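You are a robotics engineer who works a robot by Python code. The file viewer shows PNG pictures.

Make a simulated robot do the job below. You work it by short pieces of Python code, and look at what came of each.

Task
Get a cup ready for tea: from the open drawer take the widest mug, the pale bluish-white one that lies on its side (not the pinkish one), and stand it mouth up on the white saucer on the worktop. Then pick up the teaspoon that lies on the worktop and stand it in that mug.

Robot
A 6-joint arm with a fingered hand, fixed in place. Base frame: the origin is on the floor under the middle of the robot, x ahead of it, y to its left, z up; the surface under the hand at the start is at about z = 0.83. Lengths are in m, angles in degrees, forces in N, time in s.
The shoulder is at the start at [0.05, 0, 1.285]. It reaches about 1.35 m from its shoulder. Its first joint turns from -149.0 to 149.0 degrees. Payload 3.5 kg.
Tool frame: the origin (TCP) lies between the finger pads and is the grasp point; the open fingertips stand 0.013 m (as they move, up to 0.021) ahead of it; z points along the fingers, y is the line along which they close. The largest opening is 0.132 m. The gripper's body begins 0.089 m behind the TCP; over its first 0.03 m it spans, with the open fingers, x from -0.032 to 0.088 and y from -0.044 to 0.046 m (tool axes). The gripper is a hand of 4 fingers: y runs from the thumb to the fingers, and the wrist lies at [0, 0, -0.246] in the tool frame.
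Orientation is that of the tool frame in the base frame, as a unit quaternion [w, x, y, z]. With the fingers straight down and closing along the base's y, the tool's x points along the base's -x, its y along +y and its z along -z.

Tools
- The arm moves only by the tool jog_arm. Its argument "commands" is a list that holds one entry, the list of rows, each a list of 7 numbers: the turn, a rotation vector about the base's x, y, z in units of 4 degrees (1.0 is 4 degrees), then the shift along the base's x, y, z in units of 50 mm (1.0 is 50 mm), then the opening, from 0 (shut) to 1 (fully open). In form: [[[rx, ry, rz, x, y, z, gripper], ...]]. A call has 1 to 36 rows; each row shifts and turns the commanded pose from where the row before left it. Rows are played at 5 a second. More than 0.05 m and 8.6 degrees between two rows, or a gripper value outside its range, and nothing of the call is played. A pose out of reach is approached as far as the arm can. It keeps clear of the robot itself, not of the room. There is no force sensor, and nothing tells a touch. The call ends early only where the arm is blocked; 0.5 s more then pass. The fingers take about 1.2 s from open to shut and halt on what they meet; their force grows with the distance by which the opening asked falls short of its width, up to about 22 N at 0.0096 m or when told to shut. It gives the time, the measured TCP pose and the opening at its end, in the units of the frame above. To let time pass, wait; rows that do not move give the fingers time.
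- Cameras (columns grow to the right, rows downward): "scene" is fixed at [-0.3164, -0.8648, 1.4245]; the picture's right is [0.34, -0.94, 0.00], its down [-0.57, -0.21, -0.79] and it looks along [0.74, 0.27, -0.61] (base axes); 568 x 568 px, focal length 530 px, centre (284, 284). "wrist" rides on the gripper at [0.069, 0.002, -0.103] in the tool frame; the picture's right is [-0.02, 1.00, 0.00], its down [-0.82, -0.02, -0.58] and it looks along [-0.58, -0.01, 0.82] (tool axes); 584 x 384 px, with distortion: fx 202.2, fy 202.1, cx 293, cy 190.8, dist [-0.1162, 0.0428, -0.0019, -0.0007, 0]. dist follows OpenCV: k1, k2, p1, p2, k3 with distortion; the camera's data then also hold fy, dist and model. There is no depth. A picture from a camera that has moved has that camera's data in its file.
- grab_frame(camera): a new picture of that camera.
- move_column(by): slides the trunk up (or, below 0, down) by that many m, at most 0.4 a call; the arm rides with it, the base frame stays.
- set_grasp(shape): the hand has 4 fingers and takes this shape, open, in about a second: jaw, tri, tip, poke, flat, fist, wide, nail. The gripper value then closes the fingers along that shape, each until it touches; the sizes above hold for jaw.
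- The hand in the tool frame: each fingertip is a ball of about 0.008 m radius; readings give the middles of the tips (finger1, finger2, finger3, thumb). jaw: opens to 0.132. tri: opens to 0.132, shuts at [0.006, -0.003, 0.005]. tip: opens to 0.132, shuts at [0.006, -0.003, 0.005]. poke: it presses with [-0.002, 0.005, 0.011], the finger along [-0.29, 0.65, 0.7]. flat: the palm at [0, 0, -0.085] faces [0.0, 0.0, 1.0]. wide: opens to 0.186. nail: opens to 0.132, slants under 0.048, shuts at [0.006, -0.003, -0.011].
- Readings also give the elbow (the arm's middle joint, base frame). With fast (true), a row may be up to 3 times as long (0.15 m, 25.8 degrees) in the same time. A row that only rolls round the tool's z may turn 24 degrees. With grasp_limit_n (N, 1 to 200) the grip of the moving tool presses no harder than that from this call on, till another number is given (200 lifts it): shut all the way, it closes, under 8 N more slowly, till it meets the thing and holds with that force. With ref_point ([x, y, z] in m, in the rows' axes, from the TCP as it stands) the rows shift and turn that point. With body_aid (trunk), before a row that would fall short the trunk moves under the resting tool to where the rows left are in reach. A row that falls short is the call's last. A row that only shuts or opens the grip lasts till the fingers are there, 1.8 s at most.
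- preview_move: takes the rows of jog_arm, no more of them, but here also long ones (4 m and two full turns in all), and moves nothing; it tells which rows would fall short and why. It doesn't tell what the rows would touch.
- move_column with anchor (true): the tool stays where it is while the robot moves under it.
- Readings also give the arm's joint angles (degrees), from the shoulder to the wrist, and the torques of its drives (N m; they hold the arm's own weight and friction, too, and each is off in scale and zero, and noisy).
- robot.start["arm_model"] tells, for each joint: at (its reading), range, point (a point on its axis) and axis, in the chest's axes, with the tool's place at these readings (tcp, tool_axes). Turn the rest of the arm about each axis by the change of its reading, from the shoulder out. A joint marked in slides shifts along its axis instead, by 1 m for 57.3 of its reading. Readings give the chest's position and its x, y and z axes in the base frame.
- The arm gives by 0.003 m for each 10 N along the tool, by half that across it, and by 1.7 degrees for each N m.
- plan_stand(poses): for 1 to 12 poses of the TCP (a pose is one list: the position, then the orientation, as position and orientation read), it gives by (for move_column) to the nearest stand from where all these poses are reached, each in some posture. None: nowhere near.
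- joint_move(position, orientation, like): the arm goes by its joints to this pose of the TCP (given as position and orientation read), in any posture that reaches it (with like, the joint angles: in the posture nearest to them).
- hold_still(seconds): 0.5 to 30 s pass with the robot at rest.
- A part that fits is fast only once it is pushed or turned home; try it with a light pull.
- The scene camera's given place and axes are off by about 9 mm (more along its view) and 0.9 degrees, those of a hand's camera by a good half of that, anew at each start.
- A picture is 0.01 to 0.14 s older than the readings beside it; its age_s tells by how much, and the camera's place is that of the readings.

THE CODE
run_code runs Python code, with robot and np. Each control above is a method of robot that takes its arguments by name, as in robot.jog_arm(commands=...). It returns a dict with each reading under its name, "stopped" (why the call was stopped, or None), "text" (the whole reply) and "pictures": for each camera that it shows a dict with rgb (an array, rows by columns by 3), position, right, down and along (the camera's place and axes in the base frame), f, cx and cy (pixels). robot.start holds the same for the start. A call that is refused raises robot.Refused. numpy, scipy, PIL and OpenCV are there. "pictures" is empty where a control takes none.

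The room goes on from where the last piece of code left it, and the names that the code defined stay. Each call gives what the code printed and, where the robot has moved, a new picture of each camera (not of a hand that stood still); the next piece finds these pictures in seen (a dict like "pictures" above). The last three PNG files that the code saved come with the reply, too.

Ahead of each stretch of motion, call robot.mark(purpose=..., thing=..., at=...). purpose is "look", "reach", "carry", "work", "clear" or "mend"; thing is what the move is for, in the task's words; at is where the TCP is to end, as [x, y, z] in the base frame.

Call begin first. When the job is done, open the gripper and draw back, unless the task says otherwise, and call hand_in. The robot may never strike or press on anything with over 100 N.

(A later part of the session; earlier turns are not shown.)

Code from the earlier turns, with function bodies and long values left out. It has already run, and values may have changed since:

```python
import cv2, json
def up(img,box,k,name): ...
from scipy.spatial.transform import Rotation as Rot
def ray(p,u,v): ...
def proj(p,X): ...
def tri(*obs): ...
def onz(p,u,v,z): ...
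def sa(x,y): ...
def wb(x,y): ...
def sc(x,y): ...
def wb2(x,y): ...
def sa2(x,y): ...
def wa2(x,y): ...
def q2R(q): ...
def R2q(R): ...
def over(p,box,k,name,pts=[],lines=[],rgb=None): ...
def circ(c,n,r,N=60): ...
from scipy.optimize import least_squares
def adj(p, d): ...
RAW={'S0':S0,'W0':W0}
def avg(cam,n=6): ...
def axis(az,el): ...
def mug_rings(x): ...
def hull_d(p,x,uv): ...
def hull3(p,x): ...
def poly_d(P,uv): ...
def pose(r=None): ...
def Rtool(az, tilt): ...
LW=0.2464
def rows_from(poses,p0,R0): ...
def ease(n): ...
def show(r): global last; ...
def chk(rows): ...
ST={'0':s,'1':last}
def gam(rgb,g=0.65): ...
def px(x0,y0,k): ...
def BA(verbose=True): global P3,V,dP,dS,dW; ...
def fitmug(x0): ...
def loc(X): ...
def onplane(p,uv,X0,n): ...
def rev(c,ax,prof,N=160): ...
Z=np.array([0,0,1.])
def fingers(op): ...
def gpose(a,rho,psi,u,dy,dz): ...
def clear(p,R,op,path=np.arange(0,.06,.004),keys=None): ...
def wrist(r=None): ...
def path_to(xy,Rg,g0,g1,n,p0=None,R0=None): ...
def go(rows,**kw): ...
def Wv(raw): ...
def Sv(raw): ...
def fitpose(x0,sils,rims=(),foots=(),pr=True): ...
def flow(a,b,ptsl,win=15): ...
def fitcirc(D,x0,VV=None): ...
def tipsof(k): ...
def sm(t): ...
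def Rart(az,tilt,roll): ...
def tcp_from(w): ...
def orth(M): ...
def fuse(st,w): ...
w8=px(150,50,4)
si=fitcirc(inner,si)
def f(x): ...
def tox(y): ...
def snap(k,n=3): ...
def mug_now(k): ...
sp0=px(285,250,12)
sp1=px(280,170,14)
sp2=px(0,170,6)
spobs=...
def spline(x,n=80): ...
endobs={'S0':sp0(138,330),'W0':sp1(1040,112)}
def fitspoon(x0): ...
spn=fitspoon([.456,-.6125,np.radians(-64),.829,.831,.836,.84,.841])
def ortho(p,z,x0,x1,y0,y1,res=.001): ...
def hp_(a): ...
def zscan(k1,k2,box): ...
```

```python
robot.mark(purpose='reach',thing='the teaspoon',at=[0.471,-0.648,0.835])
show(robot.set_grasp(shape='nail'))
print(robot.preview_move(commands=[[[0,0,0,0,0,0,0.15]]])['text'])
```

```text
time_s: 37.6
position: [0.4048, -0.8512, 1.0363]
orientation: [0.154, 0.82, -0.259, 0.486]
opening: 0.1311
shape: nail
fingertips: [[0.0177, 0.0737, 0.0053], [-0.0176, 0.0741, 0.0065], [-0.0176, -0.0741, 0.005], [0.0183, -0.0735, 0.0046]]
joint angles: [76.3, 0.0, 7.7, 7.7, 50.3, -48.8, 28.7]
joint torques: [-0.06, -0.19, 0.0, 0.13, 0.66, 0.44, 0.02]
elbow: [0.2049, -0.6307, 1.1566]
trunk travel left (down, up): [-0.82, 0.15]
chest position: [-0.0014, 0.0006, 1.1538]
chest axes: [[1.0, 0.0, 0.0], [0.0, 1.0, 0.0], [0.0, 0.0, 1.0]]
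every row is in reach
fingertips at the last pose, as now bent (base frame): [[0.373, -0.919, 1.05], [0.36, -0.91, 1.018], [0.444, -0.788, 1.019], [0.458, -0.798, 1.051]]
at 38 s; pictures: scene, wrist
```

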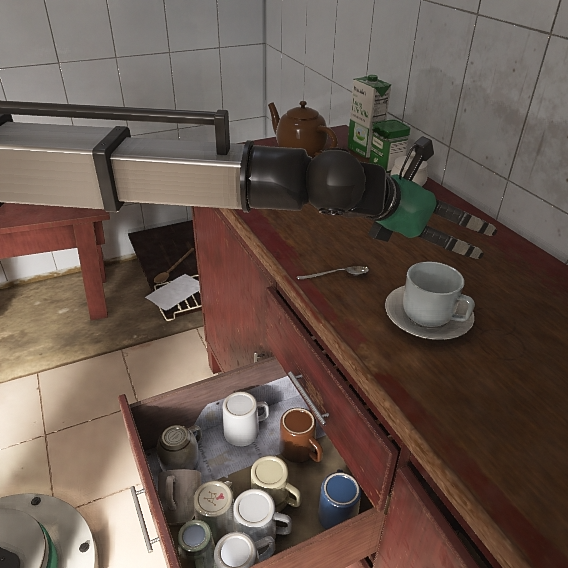

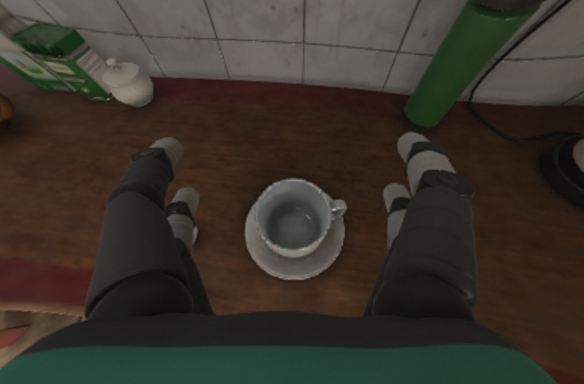

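```python
sd=axis(spn[2],0);send=np.r_[spn[:2],0];azS=np.degrees(spn[2])
p0,R0=pose(ST['11']);wz=(p0-R0[:,2]*LW)[2];tgt=send+sd*0.024
a0=least_squares(lambda x:Rot.from_matrix(Rart(*x)@R0.T).as_rotvec(),[-35,61,0]).x
P=[];N=18
for i in range(1,N+1):
    t=i/N;k=sm((t-.12)/.88)
    R=Rart(a0[0]+(azS-a0[0])*sm(t),a0[1]*(1-k),a0[2]*(1-k))
    p=np.r_[p0[:2]+(tgt[:2]-p0[:2])*sm(t),wz+LW*R[2,2]];P.append((p,R,1-(1-.16)*sm(t/.8)))
    if i%3==0: print(p.round(3),np.linalg.norm(p[:2]-si[:2]).round(3))
if go(rows_from(P,p0,R0)):
    snap('12',4)
    W=V['W12'];over(W,(170,0,420,300),4,'a.png',lines=[spline(spn)]+[circ(t,t-W['position'],.008) for t in tipsof('12')],rgb=gam(RAW['W12']['rgb'],.6))
    S=V['S12'];over(S,(275,190,395,300),9,'b.png',lines=[spline(spn)]+[circ(t,t-S['position'],.008) for t in tipsof('12')],rgb=gam(RAW['S12']['rgb'],.7))
```

```text
[ 0.409 -0.836  1.034] 0.031
[ 0.42  -0.795  1.004] 0.069
[ 0.434 -0.743  0.958] 0.122
[ 0.449 -0.69   0.923] 0.176
[ 0.46 -0.65  0.91] 0.217
[ 0.464 -0.633  0.909] 0.234
18 rows; max turn 6.23 max step 0.0242
time_s: 41.5
position: [0.4642, -0.634, 0.9097]
orientation: [0.001, 0.849, -0.528, -0.001]
opening: 0.0203
shape: nail
fingertips: [[0.0181, 0.0179, -0.0101], [-0.0183, 0.0182, -0.0116], [-0.0172, -0.0171, -0.0108], [0.0189, -0.0188, -0.0109]]
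joint angles: [56.8, 0.0, 7.9, 7.9, -0.1, -89.9, 96.9]
joint torques: [0.44, -0.2, 0.3, 0.41, 0.07, 0.04, -0.03]
elbow: [0.41, -0.5459, 1.1561]
joints allow a turn about the tool's z of: [70.0, -270.0]
trunk travel left (down, up): [-0.82, 0.15]
chest position: [-0.0014, 0.0006, 1.1543]
chest axes: [[1.0, 0.0, 0.0], [0.0, 1.0, 0.0], [0.0, 0.0, 1.0]]
fused [ 0.464  -0.6346  0.9093]
at 42 s; pictures: scene, wrist, a.png, b.png
```

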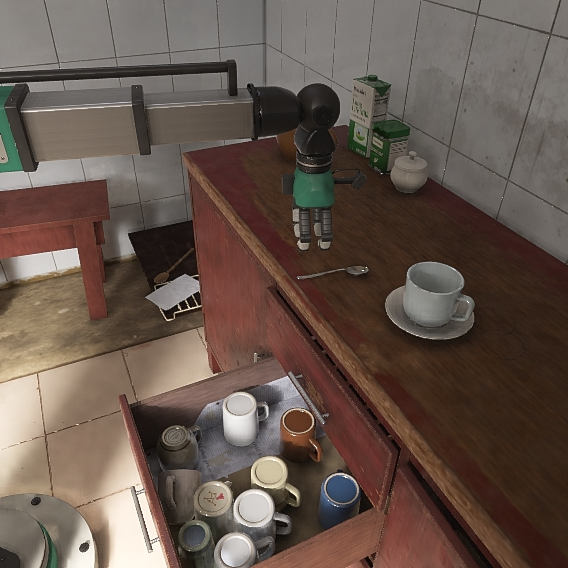

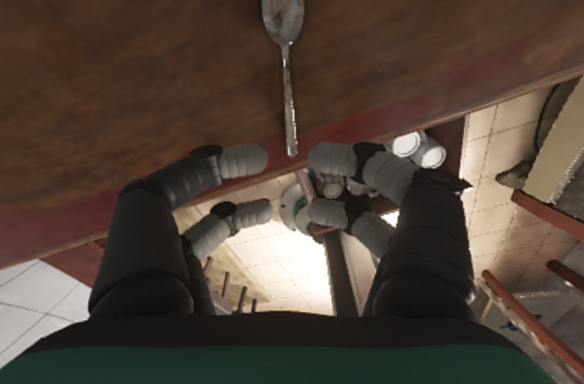

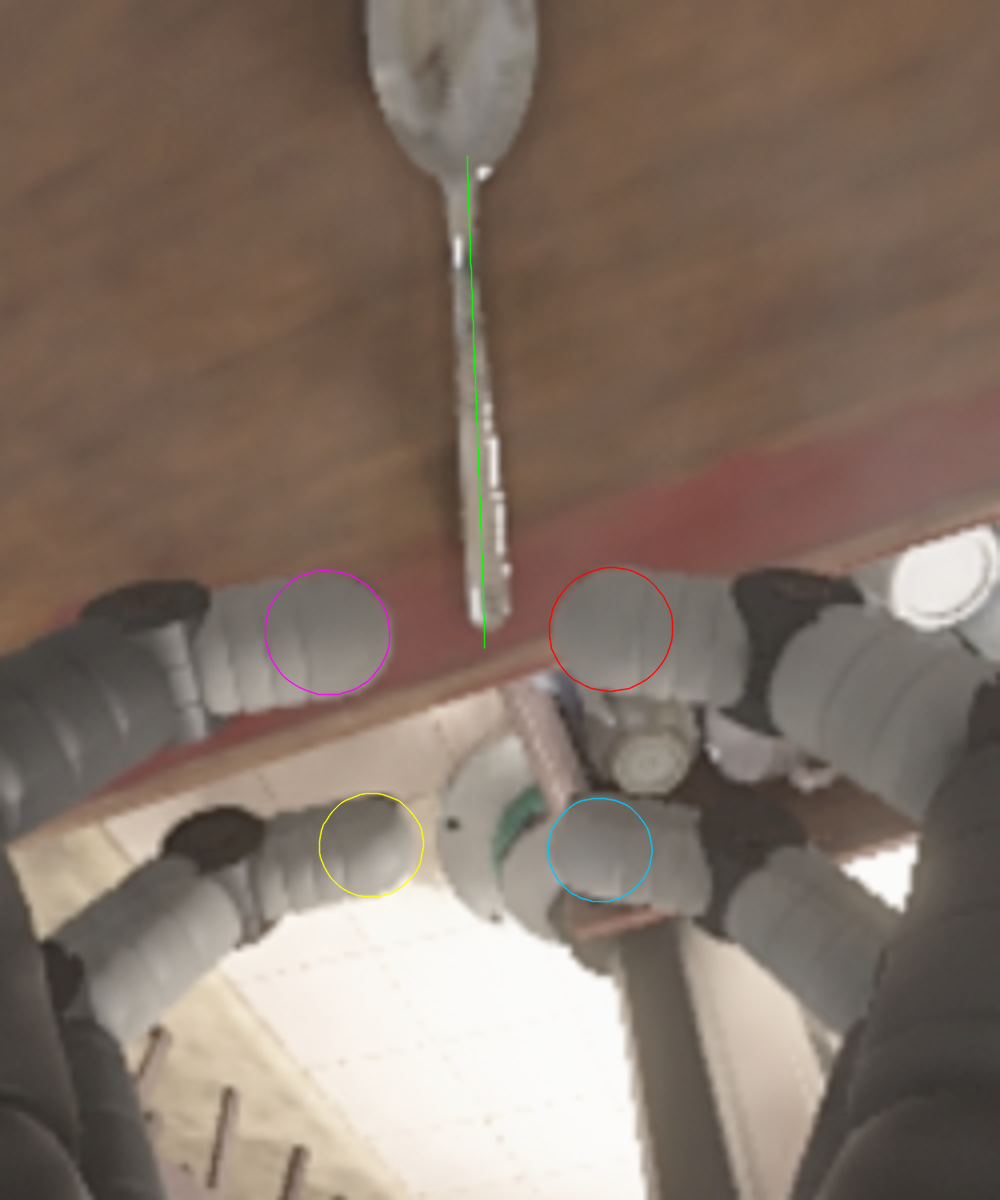

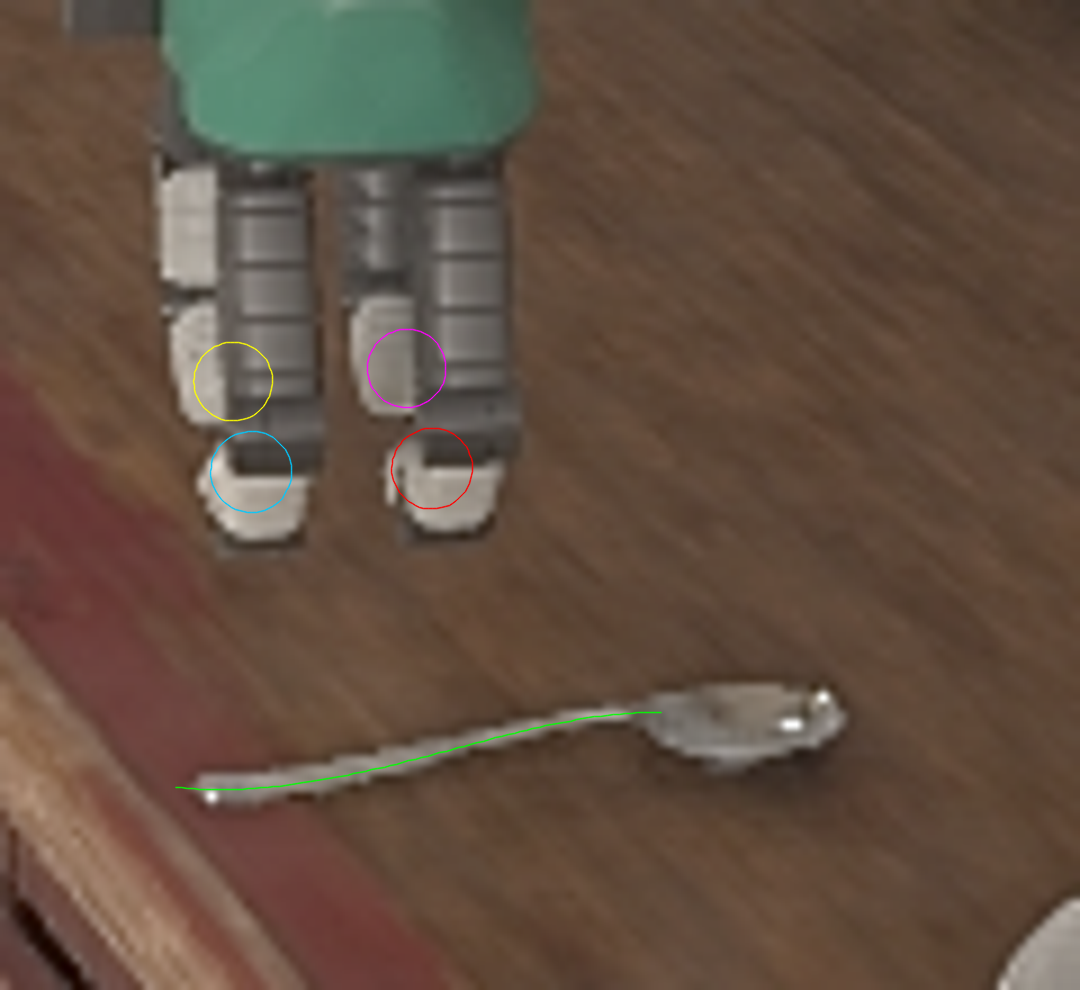

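```python
w12=px(170,0,4)
spobs['W12']=[w12(*q) for q in [(489,610),(487,560),(480.5,480),(474,400),(467.5,320),(462,250),(460,195)]]
endobs['W12']=w12(490,631)
spn=fitspoon(spn)
print(zscan('S0','W12',(.50,.57,-.66,-.58)),zscan('S0','W12',(.38,.45,-.75,-.68)),zscan('W0','W12',(.38,.45,-.75,-.68)),zscan('W0','W12',(.50,.57,-.66,-.58)))
p,R=pose(ST['12']);L=spline(spn,27);print(((L-p)@R)[1::3].round(4))
for y,a,b in[(560,464,510),(400,457,491),(320,454,481)]:
    A=onz(V['W12'],*w12(a,y),.831);B=onz(V['W12'],*w12(b,y),.831);print('s',((A-send)@sd).round(3),'width',np.linalg.norm(A-B).round(4))
over(V['W12'],(220,20,360,230),6,'a.png',lines=[spline(spn)],rgb=gam(RAW['W12']['rgb'],.7))
```

```text
[ 0.2  0.1  0.9  1.1  0.6  0.2  0.6  0.1  0.7  0.4  0.3  0.1  0.1  0.7
  0.3  0.2  0.1  0.7  0.   0.   0.3  0.   0.6  0.4  0.   0.7  0.2  0.
  0.3  0.5  0.4  0.6  0.  -0.6 -0.4  0.1  0.5  1.   0.2 -0.8]
[ 0.4522 -0.6131 -1.0783  0.8307  0.8303  0.8347  0.8403  0.8416] -61.78012455078141
code33:24: RuntimeWarning: invalid value encountered in log
  def hp_(a): a=np.log(a+8);return cv2.GaussianBlur(a,(0,0),1.5)-cv2.GaussianBlur(a,(0,0),10)
[0.304 0.827] [0.884 0.828] [0.903 0.828] [0.345 0.826]
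[[-0.0245  0.0009  0.0786]
 [-0.0126  0.0005  0.0796]
 [-0.0006  0.0001  0.0791]
 [ 0.0114 -0.0003  0.0775]
 [ 0.0234 -0.0007  0.0751]
 [ 0.0354 -0.0011  0.0722]
 [ 0.0474 -0.0015  0.0696]
 [ 0.0594 -0.0019  0.0679]
 [ 0.0714 -0.0023  0.0678]]
s 0.02 width 0.011
s 0.056 width 0.0074
s 0.072 width 0.0056
at 42 s; pictures: a.png
```

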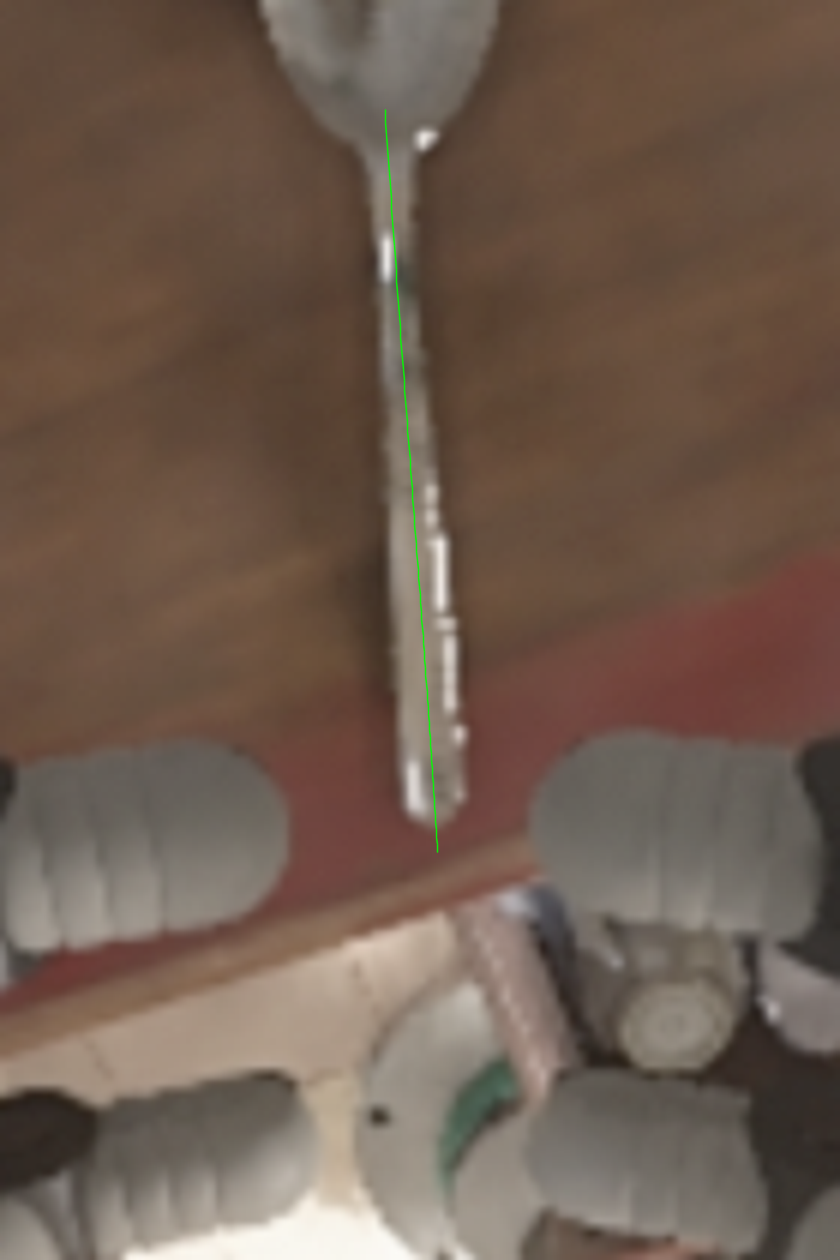

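```python
sd=axis(spn[2],0);send=np.r_[spn[:2],0];azS=np.degrees(spn[2]);tgt=send+sd*0.0265
p0,R0=pose(ST['12']);Rs=Rtool(azS,0)
robot.mark(purpose='reach',thing='the teaspoon',at=[float(tgt[0]),float(tgt[1]),0.825])
rows=path_to(tgt,Rs,.16,.16,2,p0,R0)
if go(rows):
    show(robot.move_column(by=float(0.8295-p0[2])))
    snap('13',4)
    p,R=pose(ST['13']);print(((spline(spn,27)-p)@R)[1::3].round(4))
    W=V['W13'];over(W,(200,20,390,260),5,'a.png',lines=[spline(spn)]+[circ(t,t-W['position'],.008) for t in tipsof('13')],rgb=gam(RAW['W13']['rgb'],.6))
    S=V['S13'];over(S,(280,230,380,300),11,'b.png',lines=[spline(spn)]+[circ(t,t-S['position'],.008) for t in tipsof('13')],rgb=gam(RAW['S13']['rgb'],.7))
```

```text
2 rows; max turn 0.99 max step 0.001
time_s: 42.3
position: [0.464, -0.6344, 0.9077]
orientation: [0.0, 0.858, -0.513, 0.001]
opening: 0.021
shape: nail
fingertips: [[0.0178, 0.0191, -0.0094], [-0.0182, 0.0189, -0.0105], [-0.0172, -0.0171, -0.0108], [0.0189, -0.0188, -0.0109]]
joint angles: [56.8, 0.0, 7.9, 7.9, -0.1, -89.9, 95.0]
joint torques: [-0.55, -0.18, -0.18, -0.05, 0.02, 0.0, 0.02]
elbow: [0.4069, -0.5482, 1.1542]
joints allow a turn about the tool's z of: [70.0, -260.0]
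trunk travel left (down, up): [-0.82, 0.15]
chest position: [-0.0014, 0.0006, 1.1543]
chest axes: [[1.0, 0.0, 0.0], [0.0, 1.0, 0.0], [0.0, 0.0, 1.0]]
time_s: 43.8
position: [0.4646, -0.6342, 0.8292]
orientation: [0.0, 0.859, -0.513, 0.001]
opening: 0.021
shape: nail
fingertips: [[0.0178, 0.0191, -0.0094], [-0.0182, 0.0189, -0.0105], [-0.018, -0.0179, -0.0103], [0.0189, -0.0188, -0.0109]]
joint angles: [56.8, 0.0, 7.9, 7.9, -0.1, -89.9, 94.9]
joint torques: [-0.14, -0.19, 0.21, 0.26, 0.01, 0.01, 0.01]
elbow: [0.4103, -0.5502, 1.0764]
trunk travel left (down, up): [-0.741, 0.229]
chest position: [0.0001, -0.0006, 1.0752]
chest axes: [[1.0, 0.0, 0.0], [0.0, 1.0, 0.0], [0.0, 0.0, 1.0]]
fused [ 0.4643 -0.6346  0.8293]
[[-0.0247  0.0005 -0.0014]
 [-0.0127  0.0005 -0.0004]
 [-0.0007  0.0005 -0.0008]
 [ 0.0113  0.0005 -0.0025]
 [ 0.0233  0.0005 -0.0049]
 [ 0.0353  0.0005 -0.0077]
 [ 0.0473  0.0006 -0.0103]
 [ 0.0593  0.0006 -0.012 ]
 [ 0.0713  0.0006 -0.0121]]
at 44 s; pictures: scene, wrist, a.png, b.png
```

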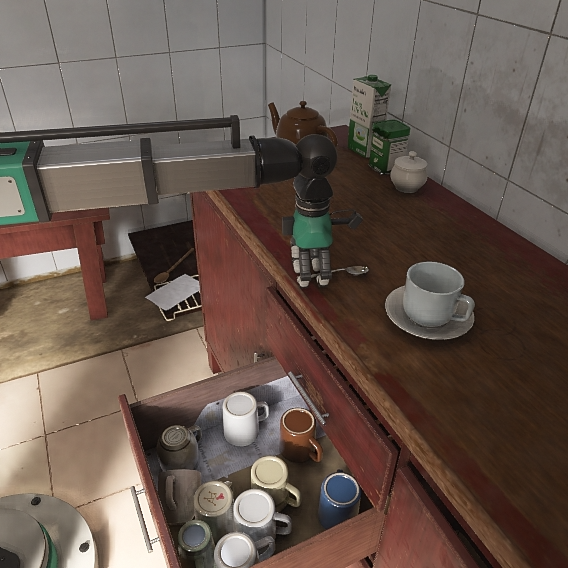

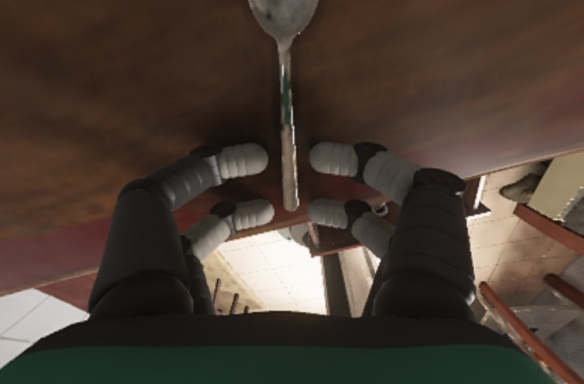

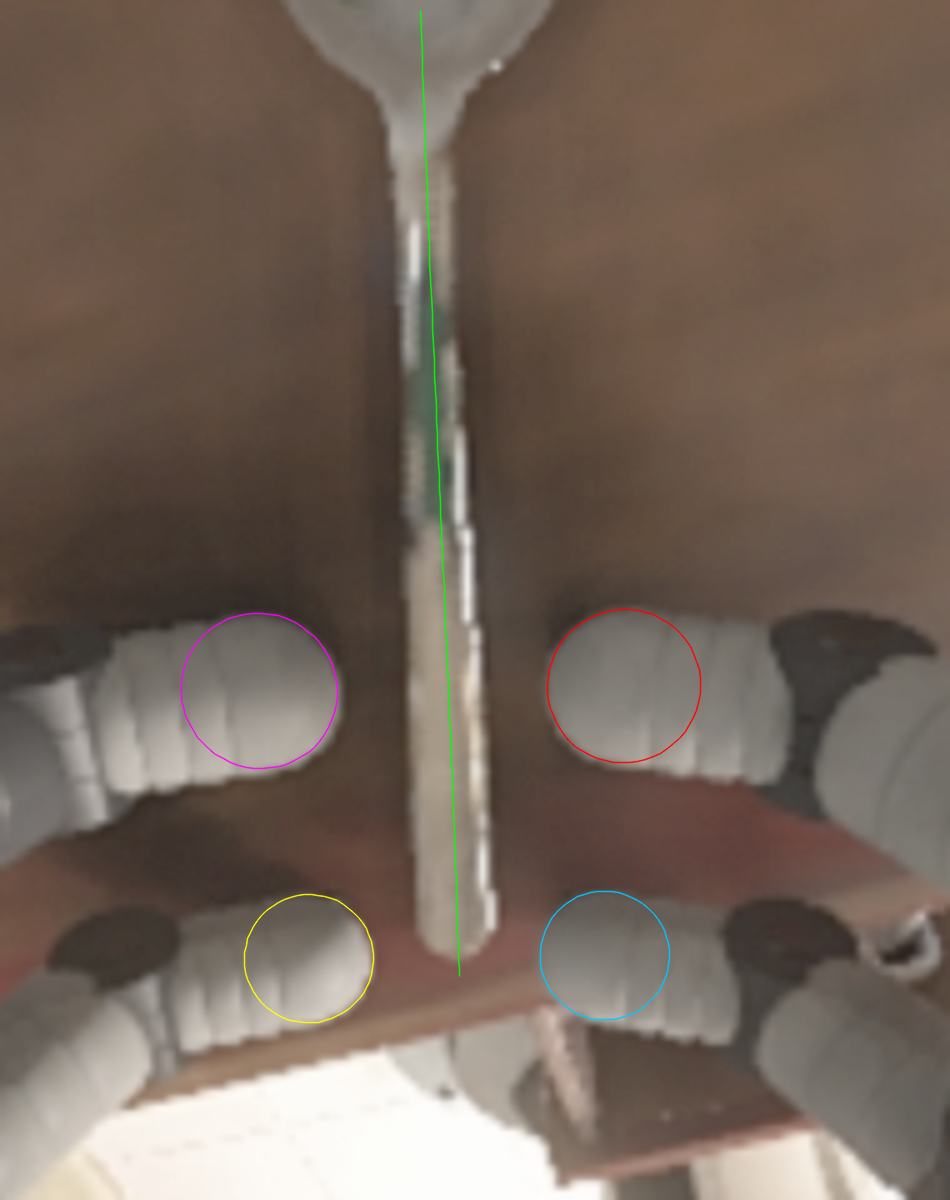

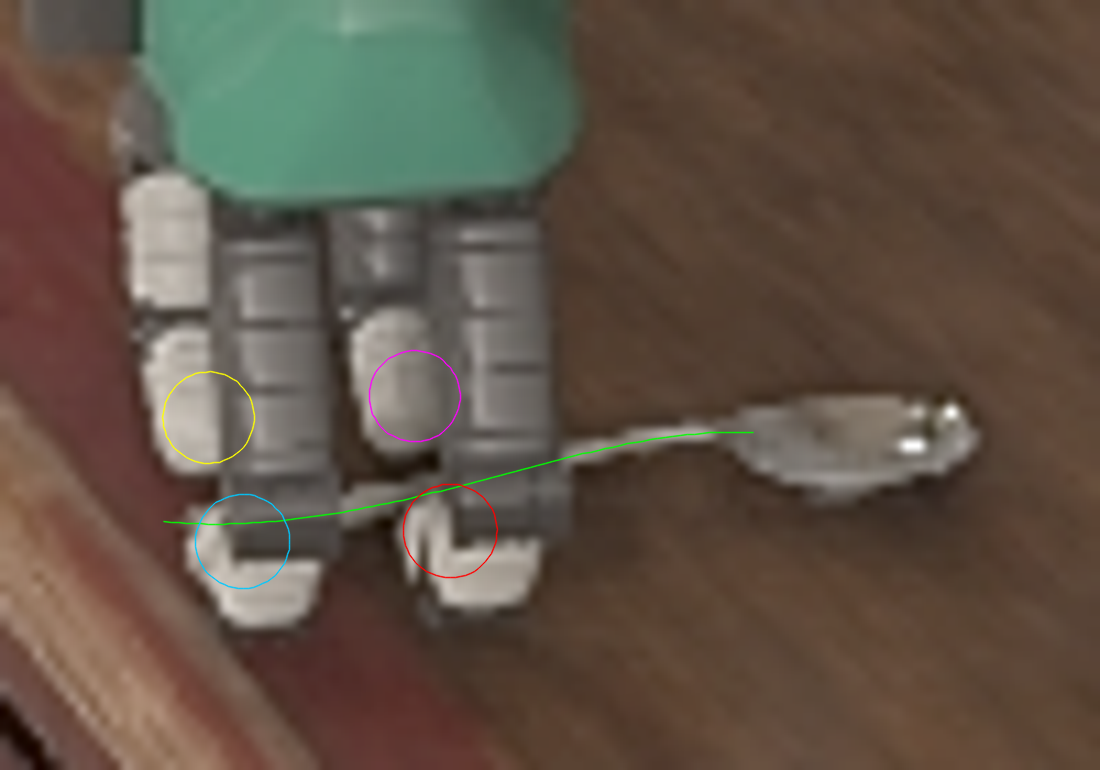

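```python
def hp_(a): a=np.log(np.maximum(a,0)+8);return cv2.GaussianBlur(a,(0,0),1.5)-cv2.GaussianBlur(a,(0,0),10)
def zscan(k1,k2,box):
    out=[]
    for z in np.arange(.818,.838,.0005):
        a=hp_(ortho(V[k1],z,*box)).ravel();b=hp_(ortho(V[k2],z,*box)).ravel();out.append((np.corrcoef(a,b)[0,1],z))
    return np.round(max(out),4)
for box in[(.39,.45,-.75,-.69),(.36,.42,-.76,-.70),(.52,.57,-.66,-.60),(.52,.58,-.62,-.56)]:
    print(box,[zscan(a,b,box) for a,b in[('W12','W13'),('S0','W13'),('W0','W13')]])
w13=px(200,20,5)
spobs['W13']=[w13(*q) for q in [(455,920),(452,800),(445,660),(440,540),(434,400),(427,260),(422,160)]]
endobs['W13']=w13(457,959)
spn=fitspoon(spn);p,R=pose(ST['13']);print(((spline(spn,27)-p)@R)[1::3].round(4))
```

```text
(0.39, 0.45, -0.75, -0.69) [array([0.2326, 0.8355]), array([0.1459, 0.818 ]), array([0.1754, 0.829 ])]
(0.36, 0.42, -0.76, -0.7) [array([0.2154, 0.838 ]), array([0.1371, 0.8305]), array([0.1632, 0.8315])]
(0.52, 0.57, -0.66, -0.6) [array([0.1662, 0.8355]), array([0.1923, 0.826 ]), array([0.1675, 0.826 ])]
(0.52, 0.58, -0.62, -0.56) [array([0.0907, 0.838 ]), array([0.1711, 0.82  ]), array([0.2085, 0.818 ])]
[ 0.5  0.1  0.9  1.1  0.6  0.2  0.6  0.2  0.4  0.3  0.3  0.1  0.1  0.8
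  0.3  0.2  0.1  0.6  0.1  0.1  0.3  0.   0.7  0.5  0.2  0.9  0.5  0.3
  0.1  0.1  0.9  0.5  0.   0.3  0.   0.2  0.2  0.6  0.1 -0.3 -0.1 -0.4
  0.1  1.6  0.2 -0.8  1.1  0.2 -0.8]
[ 0.452  -0.6125 -1.0772  0.8312  0.8301  0.8345  0.84    0.8415] -61.71851094535943
[[-0.0253  0.0004 -0.0019]
 [-0.0133  0.0004 -0.0004]
 [-0.0013  0.0004 -0.0007]
 [ 0.0107  0.0004 -0.0022]
 [ 0.0227  0.0004 -0.0046]
 [ 0.0347  0.0004 -0.0075]
 [ 0.0467  0.0004 -0.01  ]
 [ 0.0587  0.0004 -0.0118]
 [ 0.0707  0.0004 -0.012 ]]
at 44 s; pictures: none, as the robot has not moved
```

```python
show(robot.move_column(by=-0.0047))
snap('14',2)
show(robot.jog_arm(commands=[[[0,0,0,0,0,0,0]]],grasp_limit_n=5))
snap('15',3)
W=V['W15'];over(W,(200,0,390,260),5,'a.png',lines=[spline(spn)],rgb=gam(RAW['W15']['rgb'],.6))
S=V['S15'];over(S,(280,230,380,300),11,'b.png',lines=[spline(spn)],rgb=gam(RAW['S15']['rgb'],.7))
```

```text
time_s: 44.3
position: [0.4632, -0.6341, 0.8261]
orientation: [0.001, 0.859, -0.513, 0.002]
opening: 0.0224
shape: nail
fingertips: [[0.018, 0.019, -0.0124], [-0.0183, 0.0185, -0.0124], [-0.0178, -0.0171, -0.0124], [0.019, -0.0175, -0.0121]]
joint angles: [56.8, 0.0, 7.9, 7.9, -0.1, -89.9, 94.9]
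joint torques: [0.37, -0.18, -1.47, -1.25, -0.02, -0.3, 0.0]
elbow: [0.4076, -0.5499, 1.0709]
trunk travel left (down, up): [-0.736, 0.234]
chest position: [-0.0014, -0.0001, 1.0724]
chest axes: [[1.0, 0.0, 0.0006], [0.0, 1.0, -0.0009], [-0.0006, 0.0009, 1.0]]
fused [ 0.4639 -0.6348  0.8263]
time_s: 45.0
position: [0.4629, -0.6337, 0.826]
orientation: [0.001, 0.859, -0.513, 0.002]
opening: 0.0132
shape: nail
fingertips: [[0.0184, 0.0131, -0.0116], [-0.0183, 0.0129, -0.011], [-0.0178, -0.0129, -0.0119], [0.0188, -0.0132, -0.0119]]
joint angles: [56.8, 0.0, 7.9, 7.9, -0.1, -89.9, 94.9]
joint torques: [-0.01, -0.18, -0.73, -0.59, -0.11, -0.04, 0.0]
elbow: [0.4097, -0.5485, 1.0704]
joints allow a turn about the tool's z of: [70.0, -260.0]
trunk travel left (down, up): [-0.736, 0.234]
chest position: [-0.0014, -0.0, 1.0722]
chest axes: [[1.0, 0.0, 0.0007], [0.0, 1.0, -0.001], [-0.0007, 0.001, 1.0]]
fused [ 0.4636 -0.6344  0.8263]
at 45 s; pictures: scene, wrist, a.png, b.png
```

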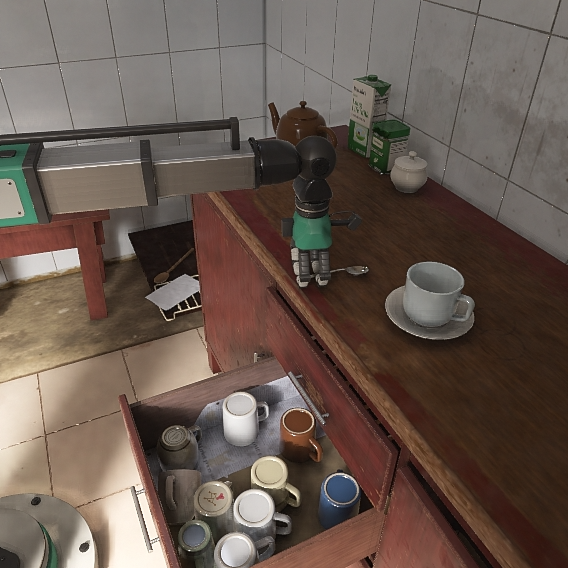

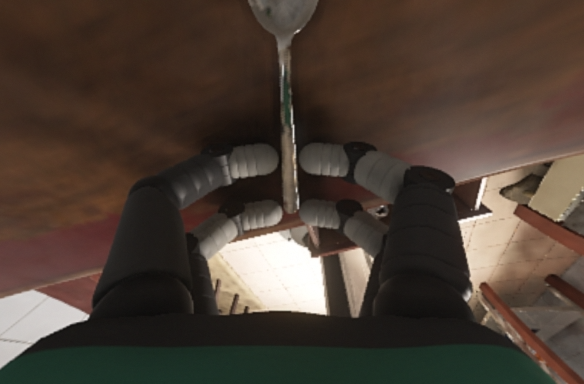

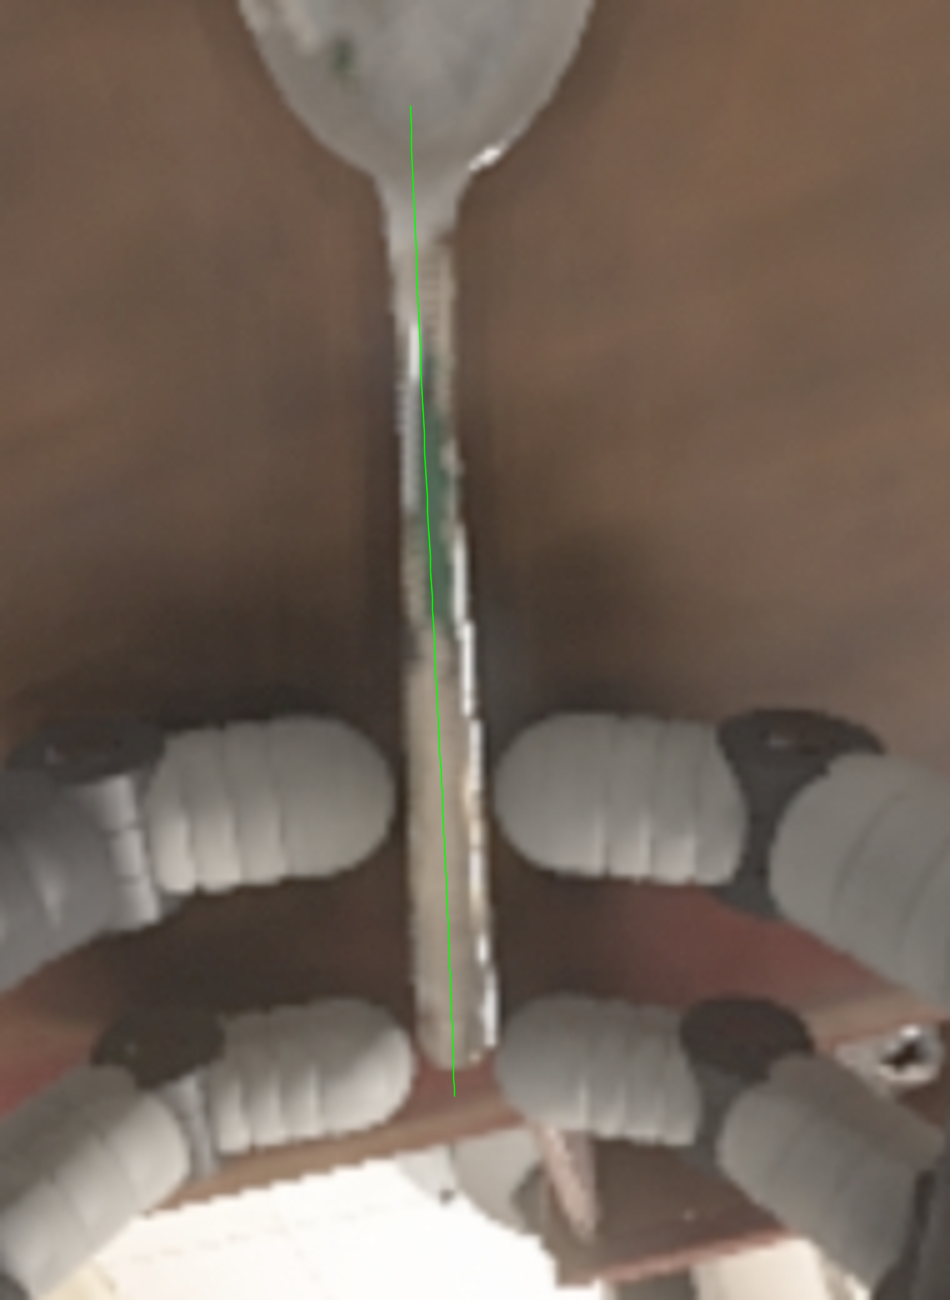

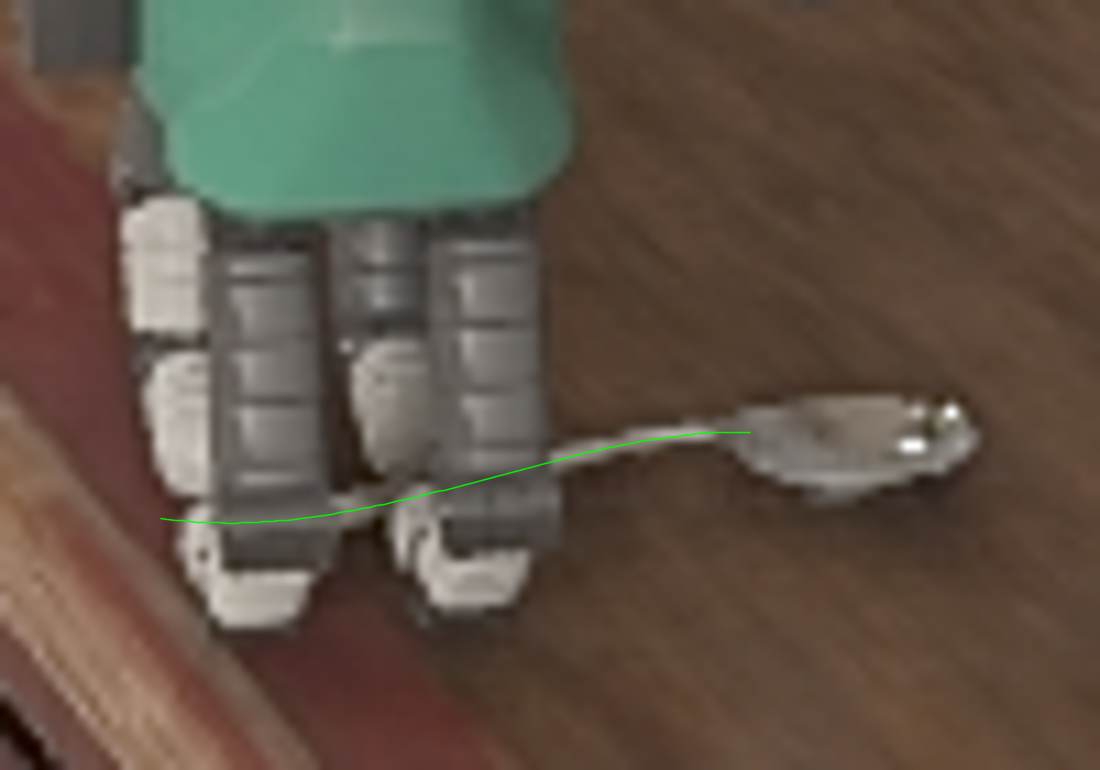

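```python
show(robot.move_column(by=0.0025))
snap('16',3)
W=V['W16'];over(W,(230,100,350,240),8,'a.png',rgb=gam(RAW['W16']['rgb'],.6))
S=V['S16'];over(S,(280,230,380,300),11,'b.png',lines=[spline(spn)],rgb=gam(RAW['S16']['rgb'],.7))
```

```text
time_s: 45.9
position: [0.4637, -0.6338, 0.827]
orientation: [0.0, 0.859, -0.513, 0.001]
opening: 0.0059
shape: nail
fingertips: [[0.0178, 0.0088, -0.0111], [-0.0186, 0.0101, -0.0117], [-0.0177, -0.0096, -0.0107], [0.0185, -0.0105, -0.0114]]
joint angles: [56.8, 0.0, 7.9, 7.9, -0.1, -89.9, 94.9]
joint torques: [0.22, -0.18, 0.72, 0.79, 0.0, 0.12, -0.02]
elbow: [0.4093, -0.5492, 1.0716]
trunk travel left (down, up): [-0.738, 0.232]
chest position: [0.0008, 0.0007, 1.0737]
chest axes: [[1.0, 0.0, 0.0001], [0.0, 1.0, -0.0001], [-0.0001, 0.0001, 1.0]]
fused [ 0.4638 -0.6341  0.826 ]
at 46 s; pictures: scene, wrist, a.png, b.png
```

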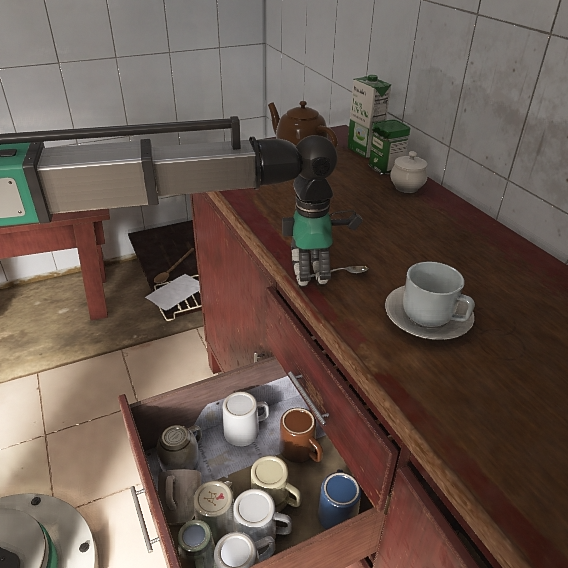

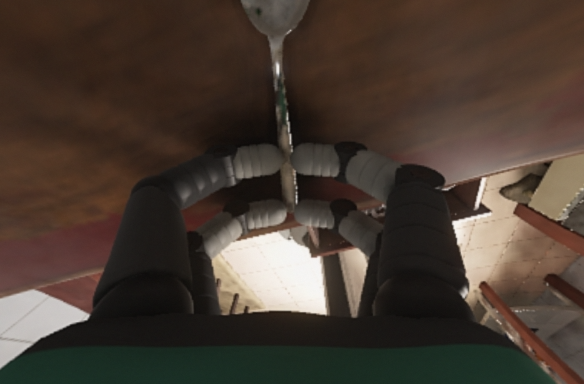

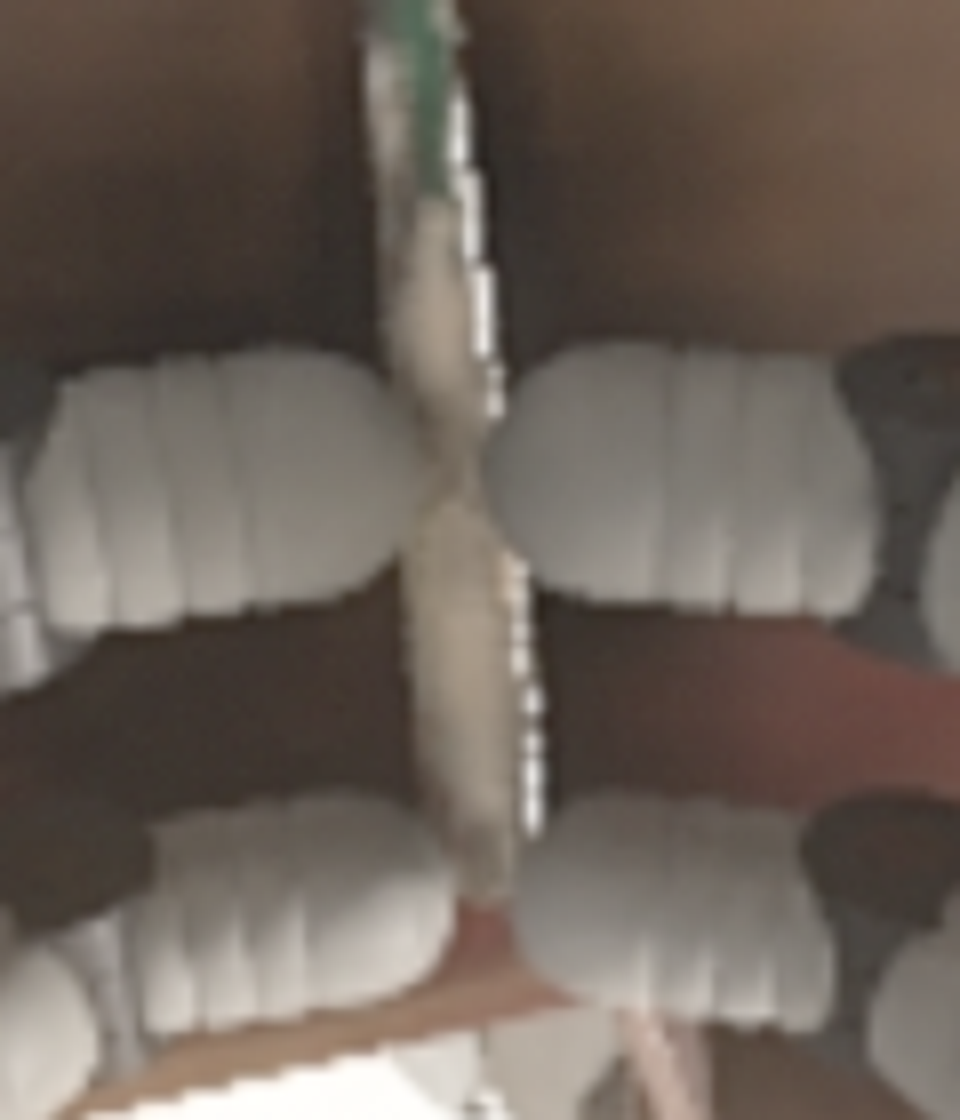

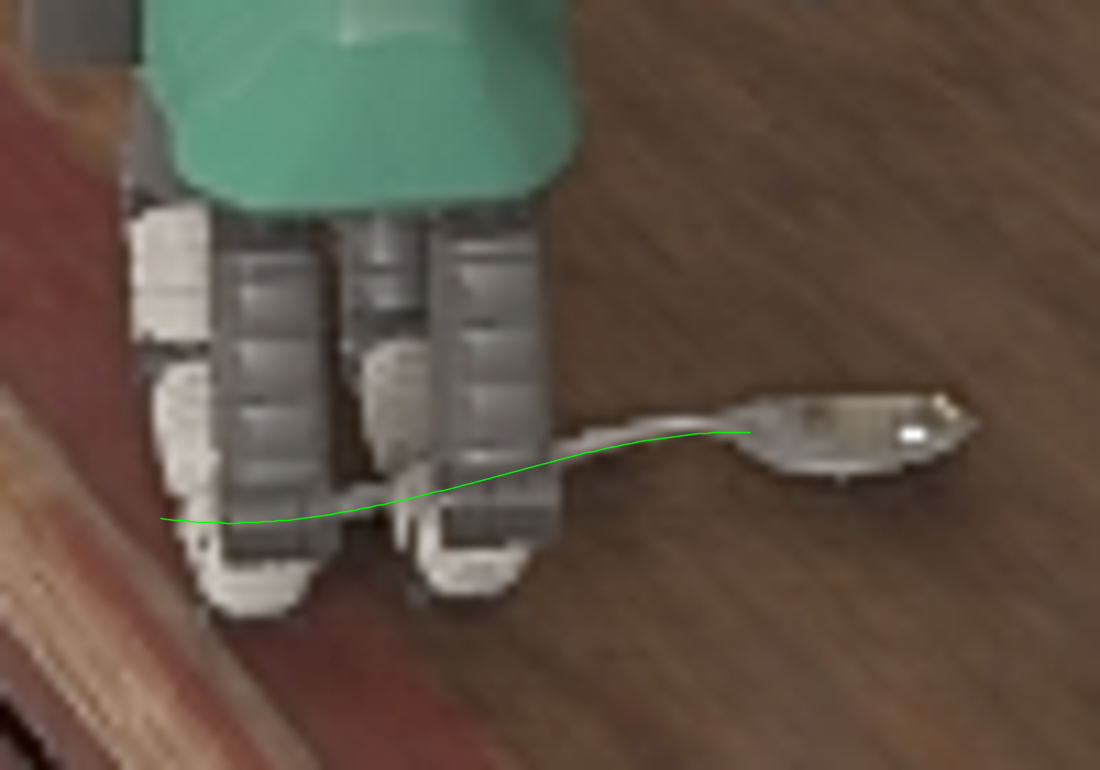

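```python
robot.mark(purpose='carry',thing='the teaspoon',at=[0.41,-0.868,0.96])
show(robot.move_column(by=0.012))
snap('17',3)
W=V['W17'];over(W,(200,0,390,260),4,'a.png',rgb=gam(RAW['W17']['rgb'],.6))
S=V['S17'];over(S,(280,230,380,300),11,'b.png',lines=[spline(spn)],rgb=gam(RAW['S17']['rgb'],.7))
```

```text
time_s: 46.6
position: [0.4636, -0.6346, 0.8388]
orientation: [0.0, 0.859, -0.513, 0.001]
opening: 0.0046
shape: nail
fingertips: [[0.0187, 0.0075, -0.0118], [-0.0178, 0.01, -0.0109], [-0.0177, -0.0096, -0.0107], [0.0191, -0.0099, -0.0112]]
joint angles: [56.8, 0.0, 7.9, 7.9, -0.1, -89.9, 94.9]
joint torques: [-0.26, -0.19, -0.23, -0.08, -0.04, -0.06, 0.03]
elbow: [0.4107, -0.5521, 1.0858]
trunk travel left (down, up): [-0.75, 0.22]
chest position: [-0.0007, -0.0001, 1.0865]
chest axes: [[1.0, 0.0, 0.0], [0.0, 1.0, 0.0], [0.0, 0.0, 1.0]]
fused [ 0.4638 -0.6348  0.839 ]
at 47 s; pictures: scene, wrist, a.png, b.png
```

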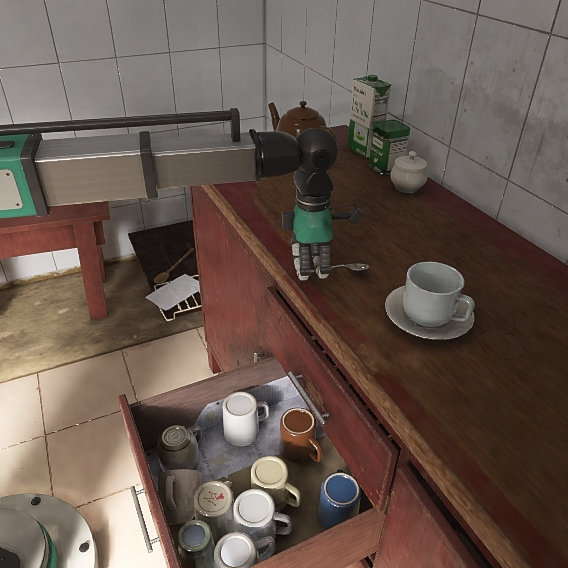

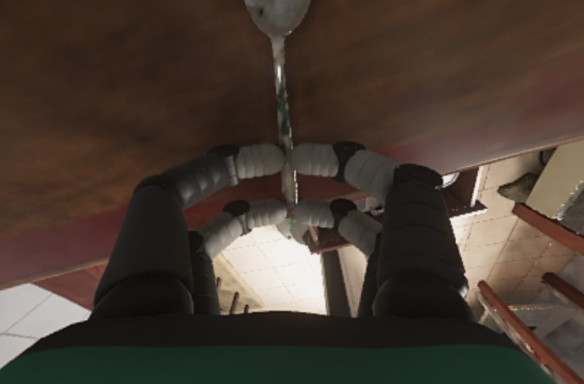

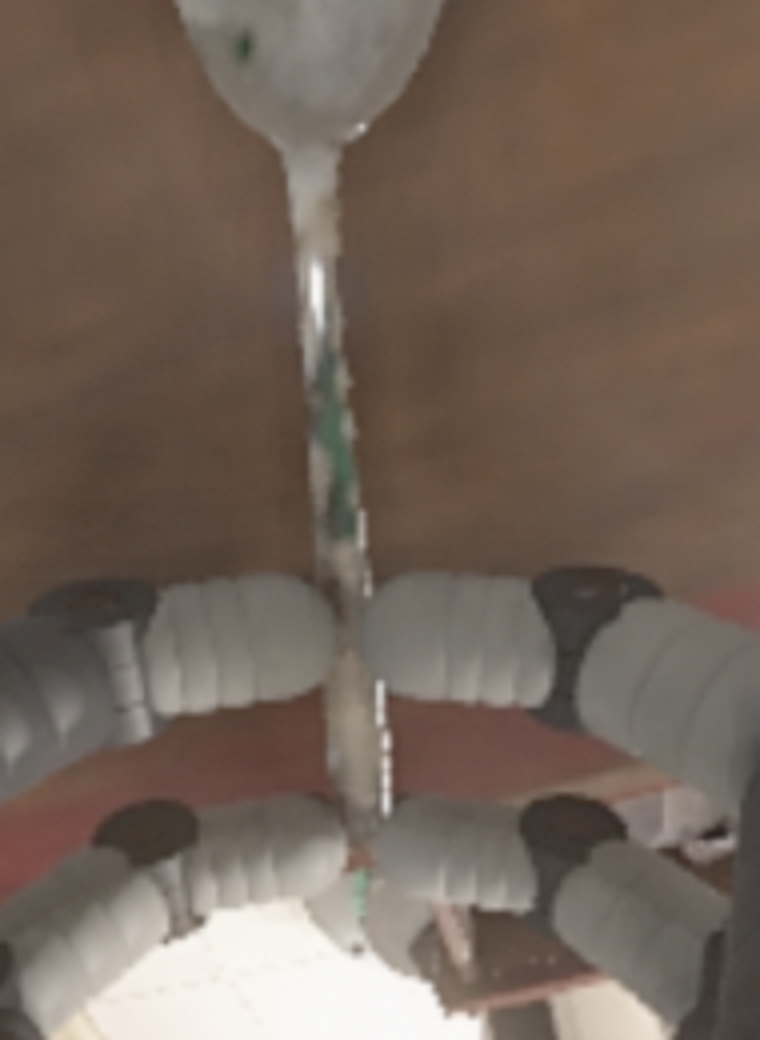

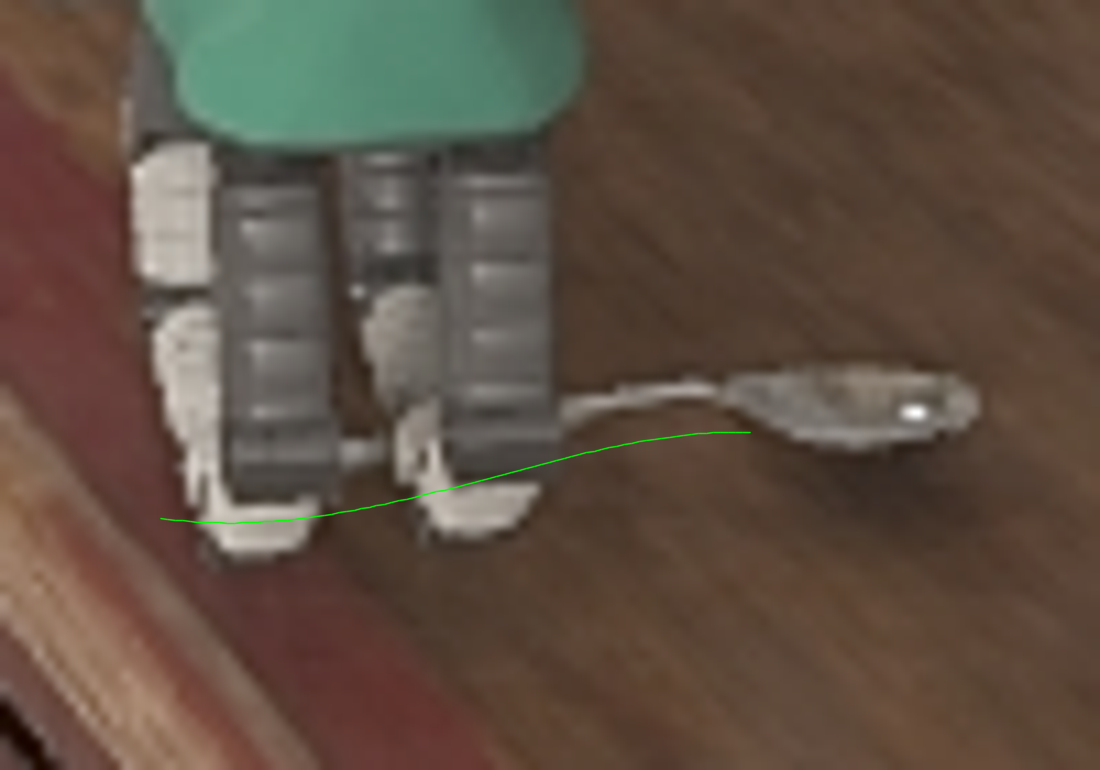

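```python
show(robot.move_column(by=0.07))
snap('18',3)
print(flow(RAW['W17']['rgb'],RAW['W18']['rgb'],[(261,12),(278,38),(284,110),(292,185)],11))
W=V['W18'];over(W,(200,0,390,260),4,'a.png',rgb=gam(RAW['W18']['rgb'],.6))
S=V['S18'];over(S,(285,200,385,270),11,'b.png',rgb=gam(RAW['S18']['rgb'],.7))
over(S,(380,250,485,345),10,'c.png',rgb=gam(RAW['S18']['rgb'],.8))
```

```text
time_s: 47.9
position: [0.463, -0.6334, 0.9105]
orientation: [0.0, 0.859, -0.513, 0.001]
opening: 0.0045
shape: nail
fingertips: [[0.0187, 0.0075, -0.0118], [-0.0178, 0.01, -0.0109], [-0.0177, -0.0096, -0.0107], [0.0191, -0.0099, -0.0112]]
joint angles: [56.8, 0.0, 7.9, 7.9, -0.1, -89.9, 94.9]
joint torques: [-0.02, -0.19, 0.26, 0.36, 0.0, 0.0, 0.01]
elbow: [0.4101, -0.5515, 1.1554]
trunk travel left (down, up): [-0.82, 0.15]
chest position: [0.001, -0.0013, 1.1557]
chest axes: [[1.0, 0.0, -0.0001], [0.0, 1.0, 0.0001], [0.0001, -0.0001, 1.0]]
fused [ 0.4639 -0.6346  0.9096]
[[-9.0000e-02  1.0500e+00]
 [ 3.9000e-01 -1.3400e+00]
 [-4.1620e+01 -1.0040e+01]
 [ 2.6210e+01  1.2797e+02]]
at 48 s; pictures: scene, wrist, a.png, b.png, c.png
```

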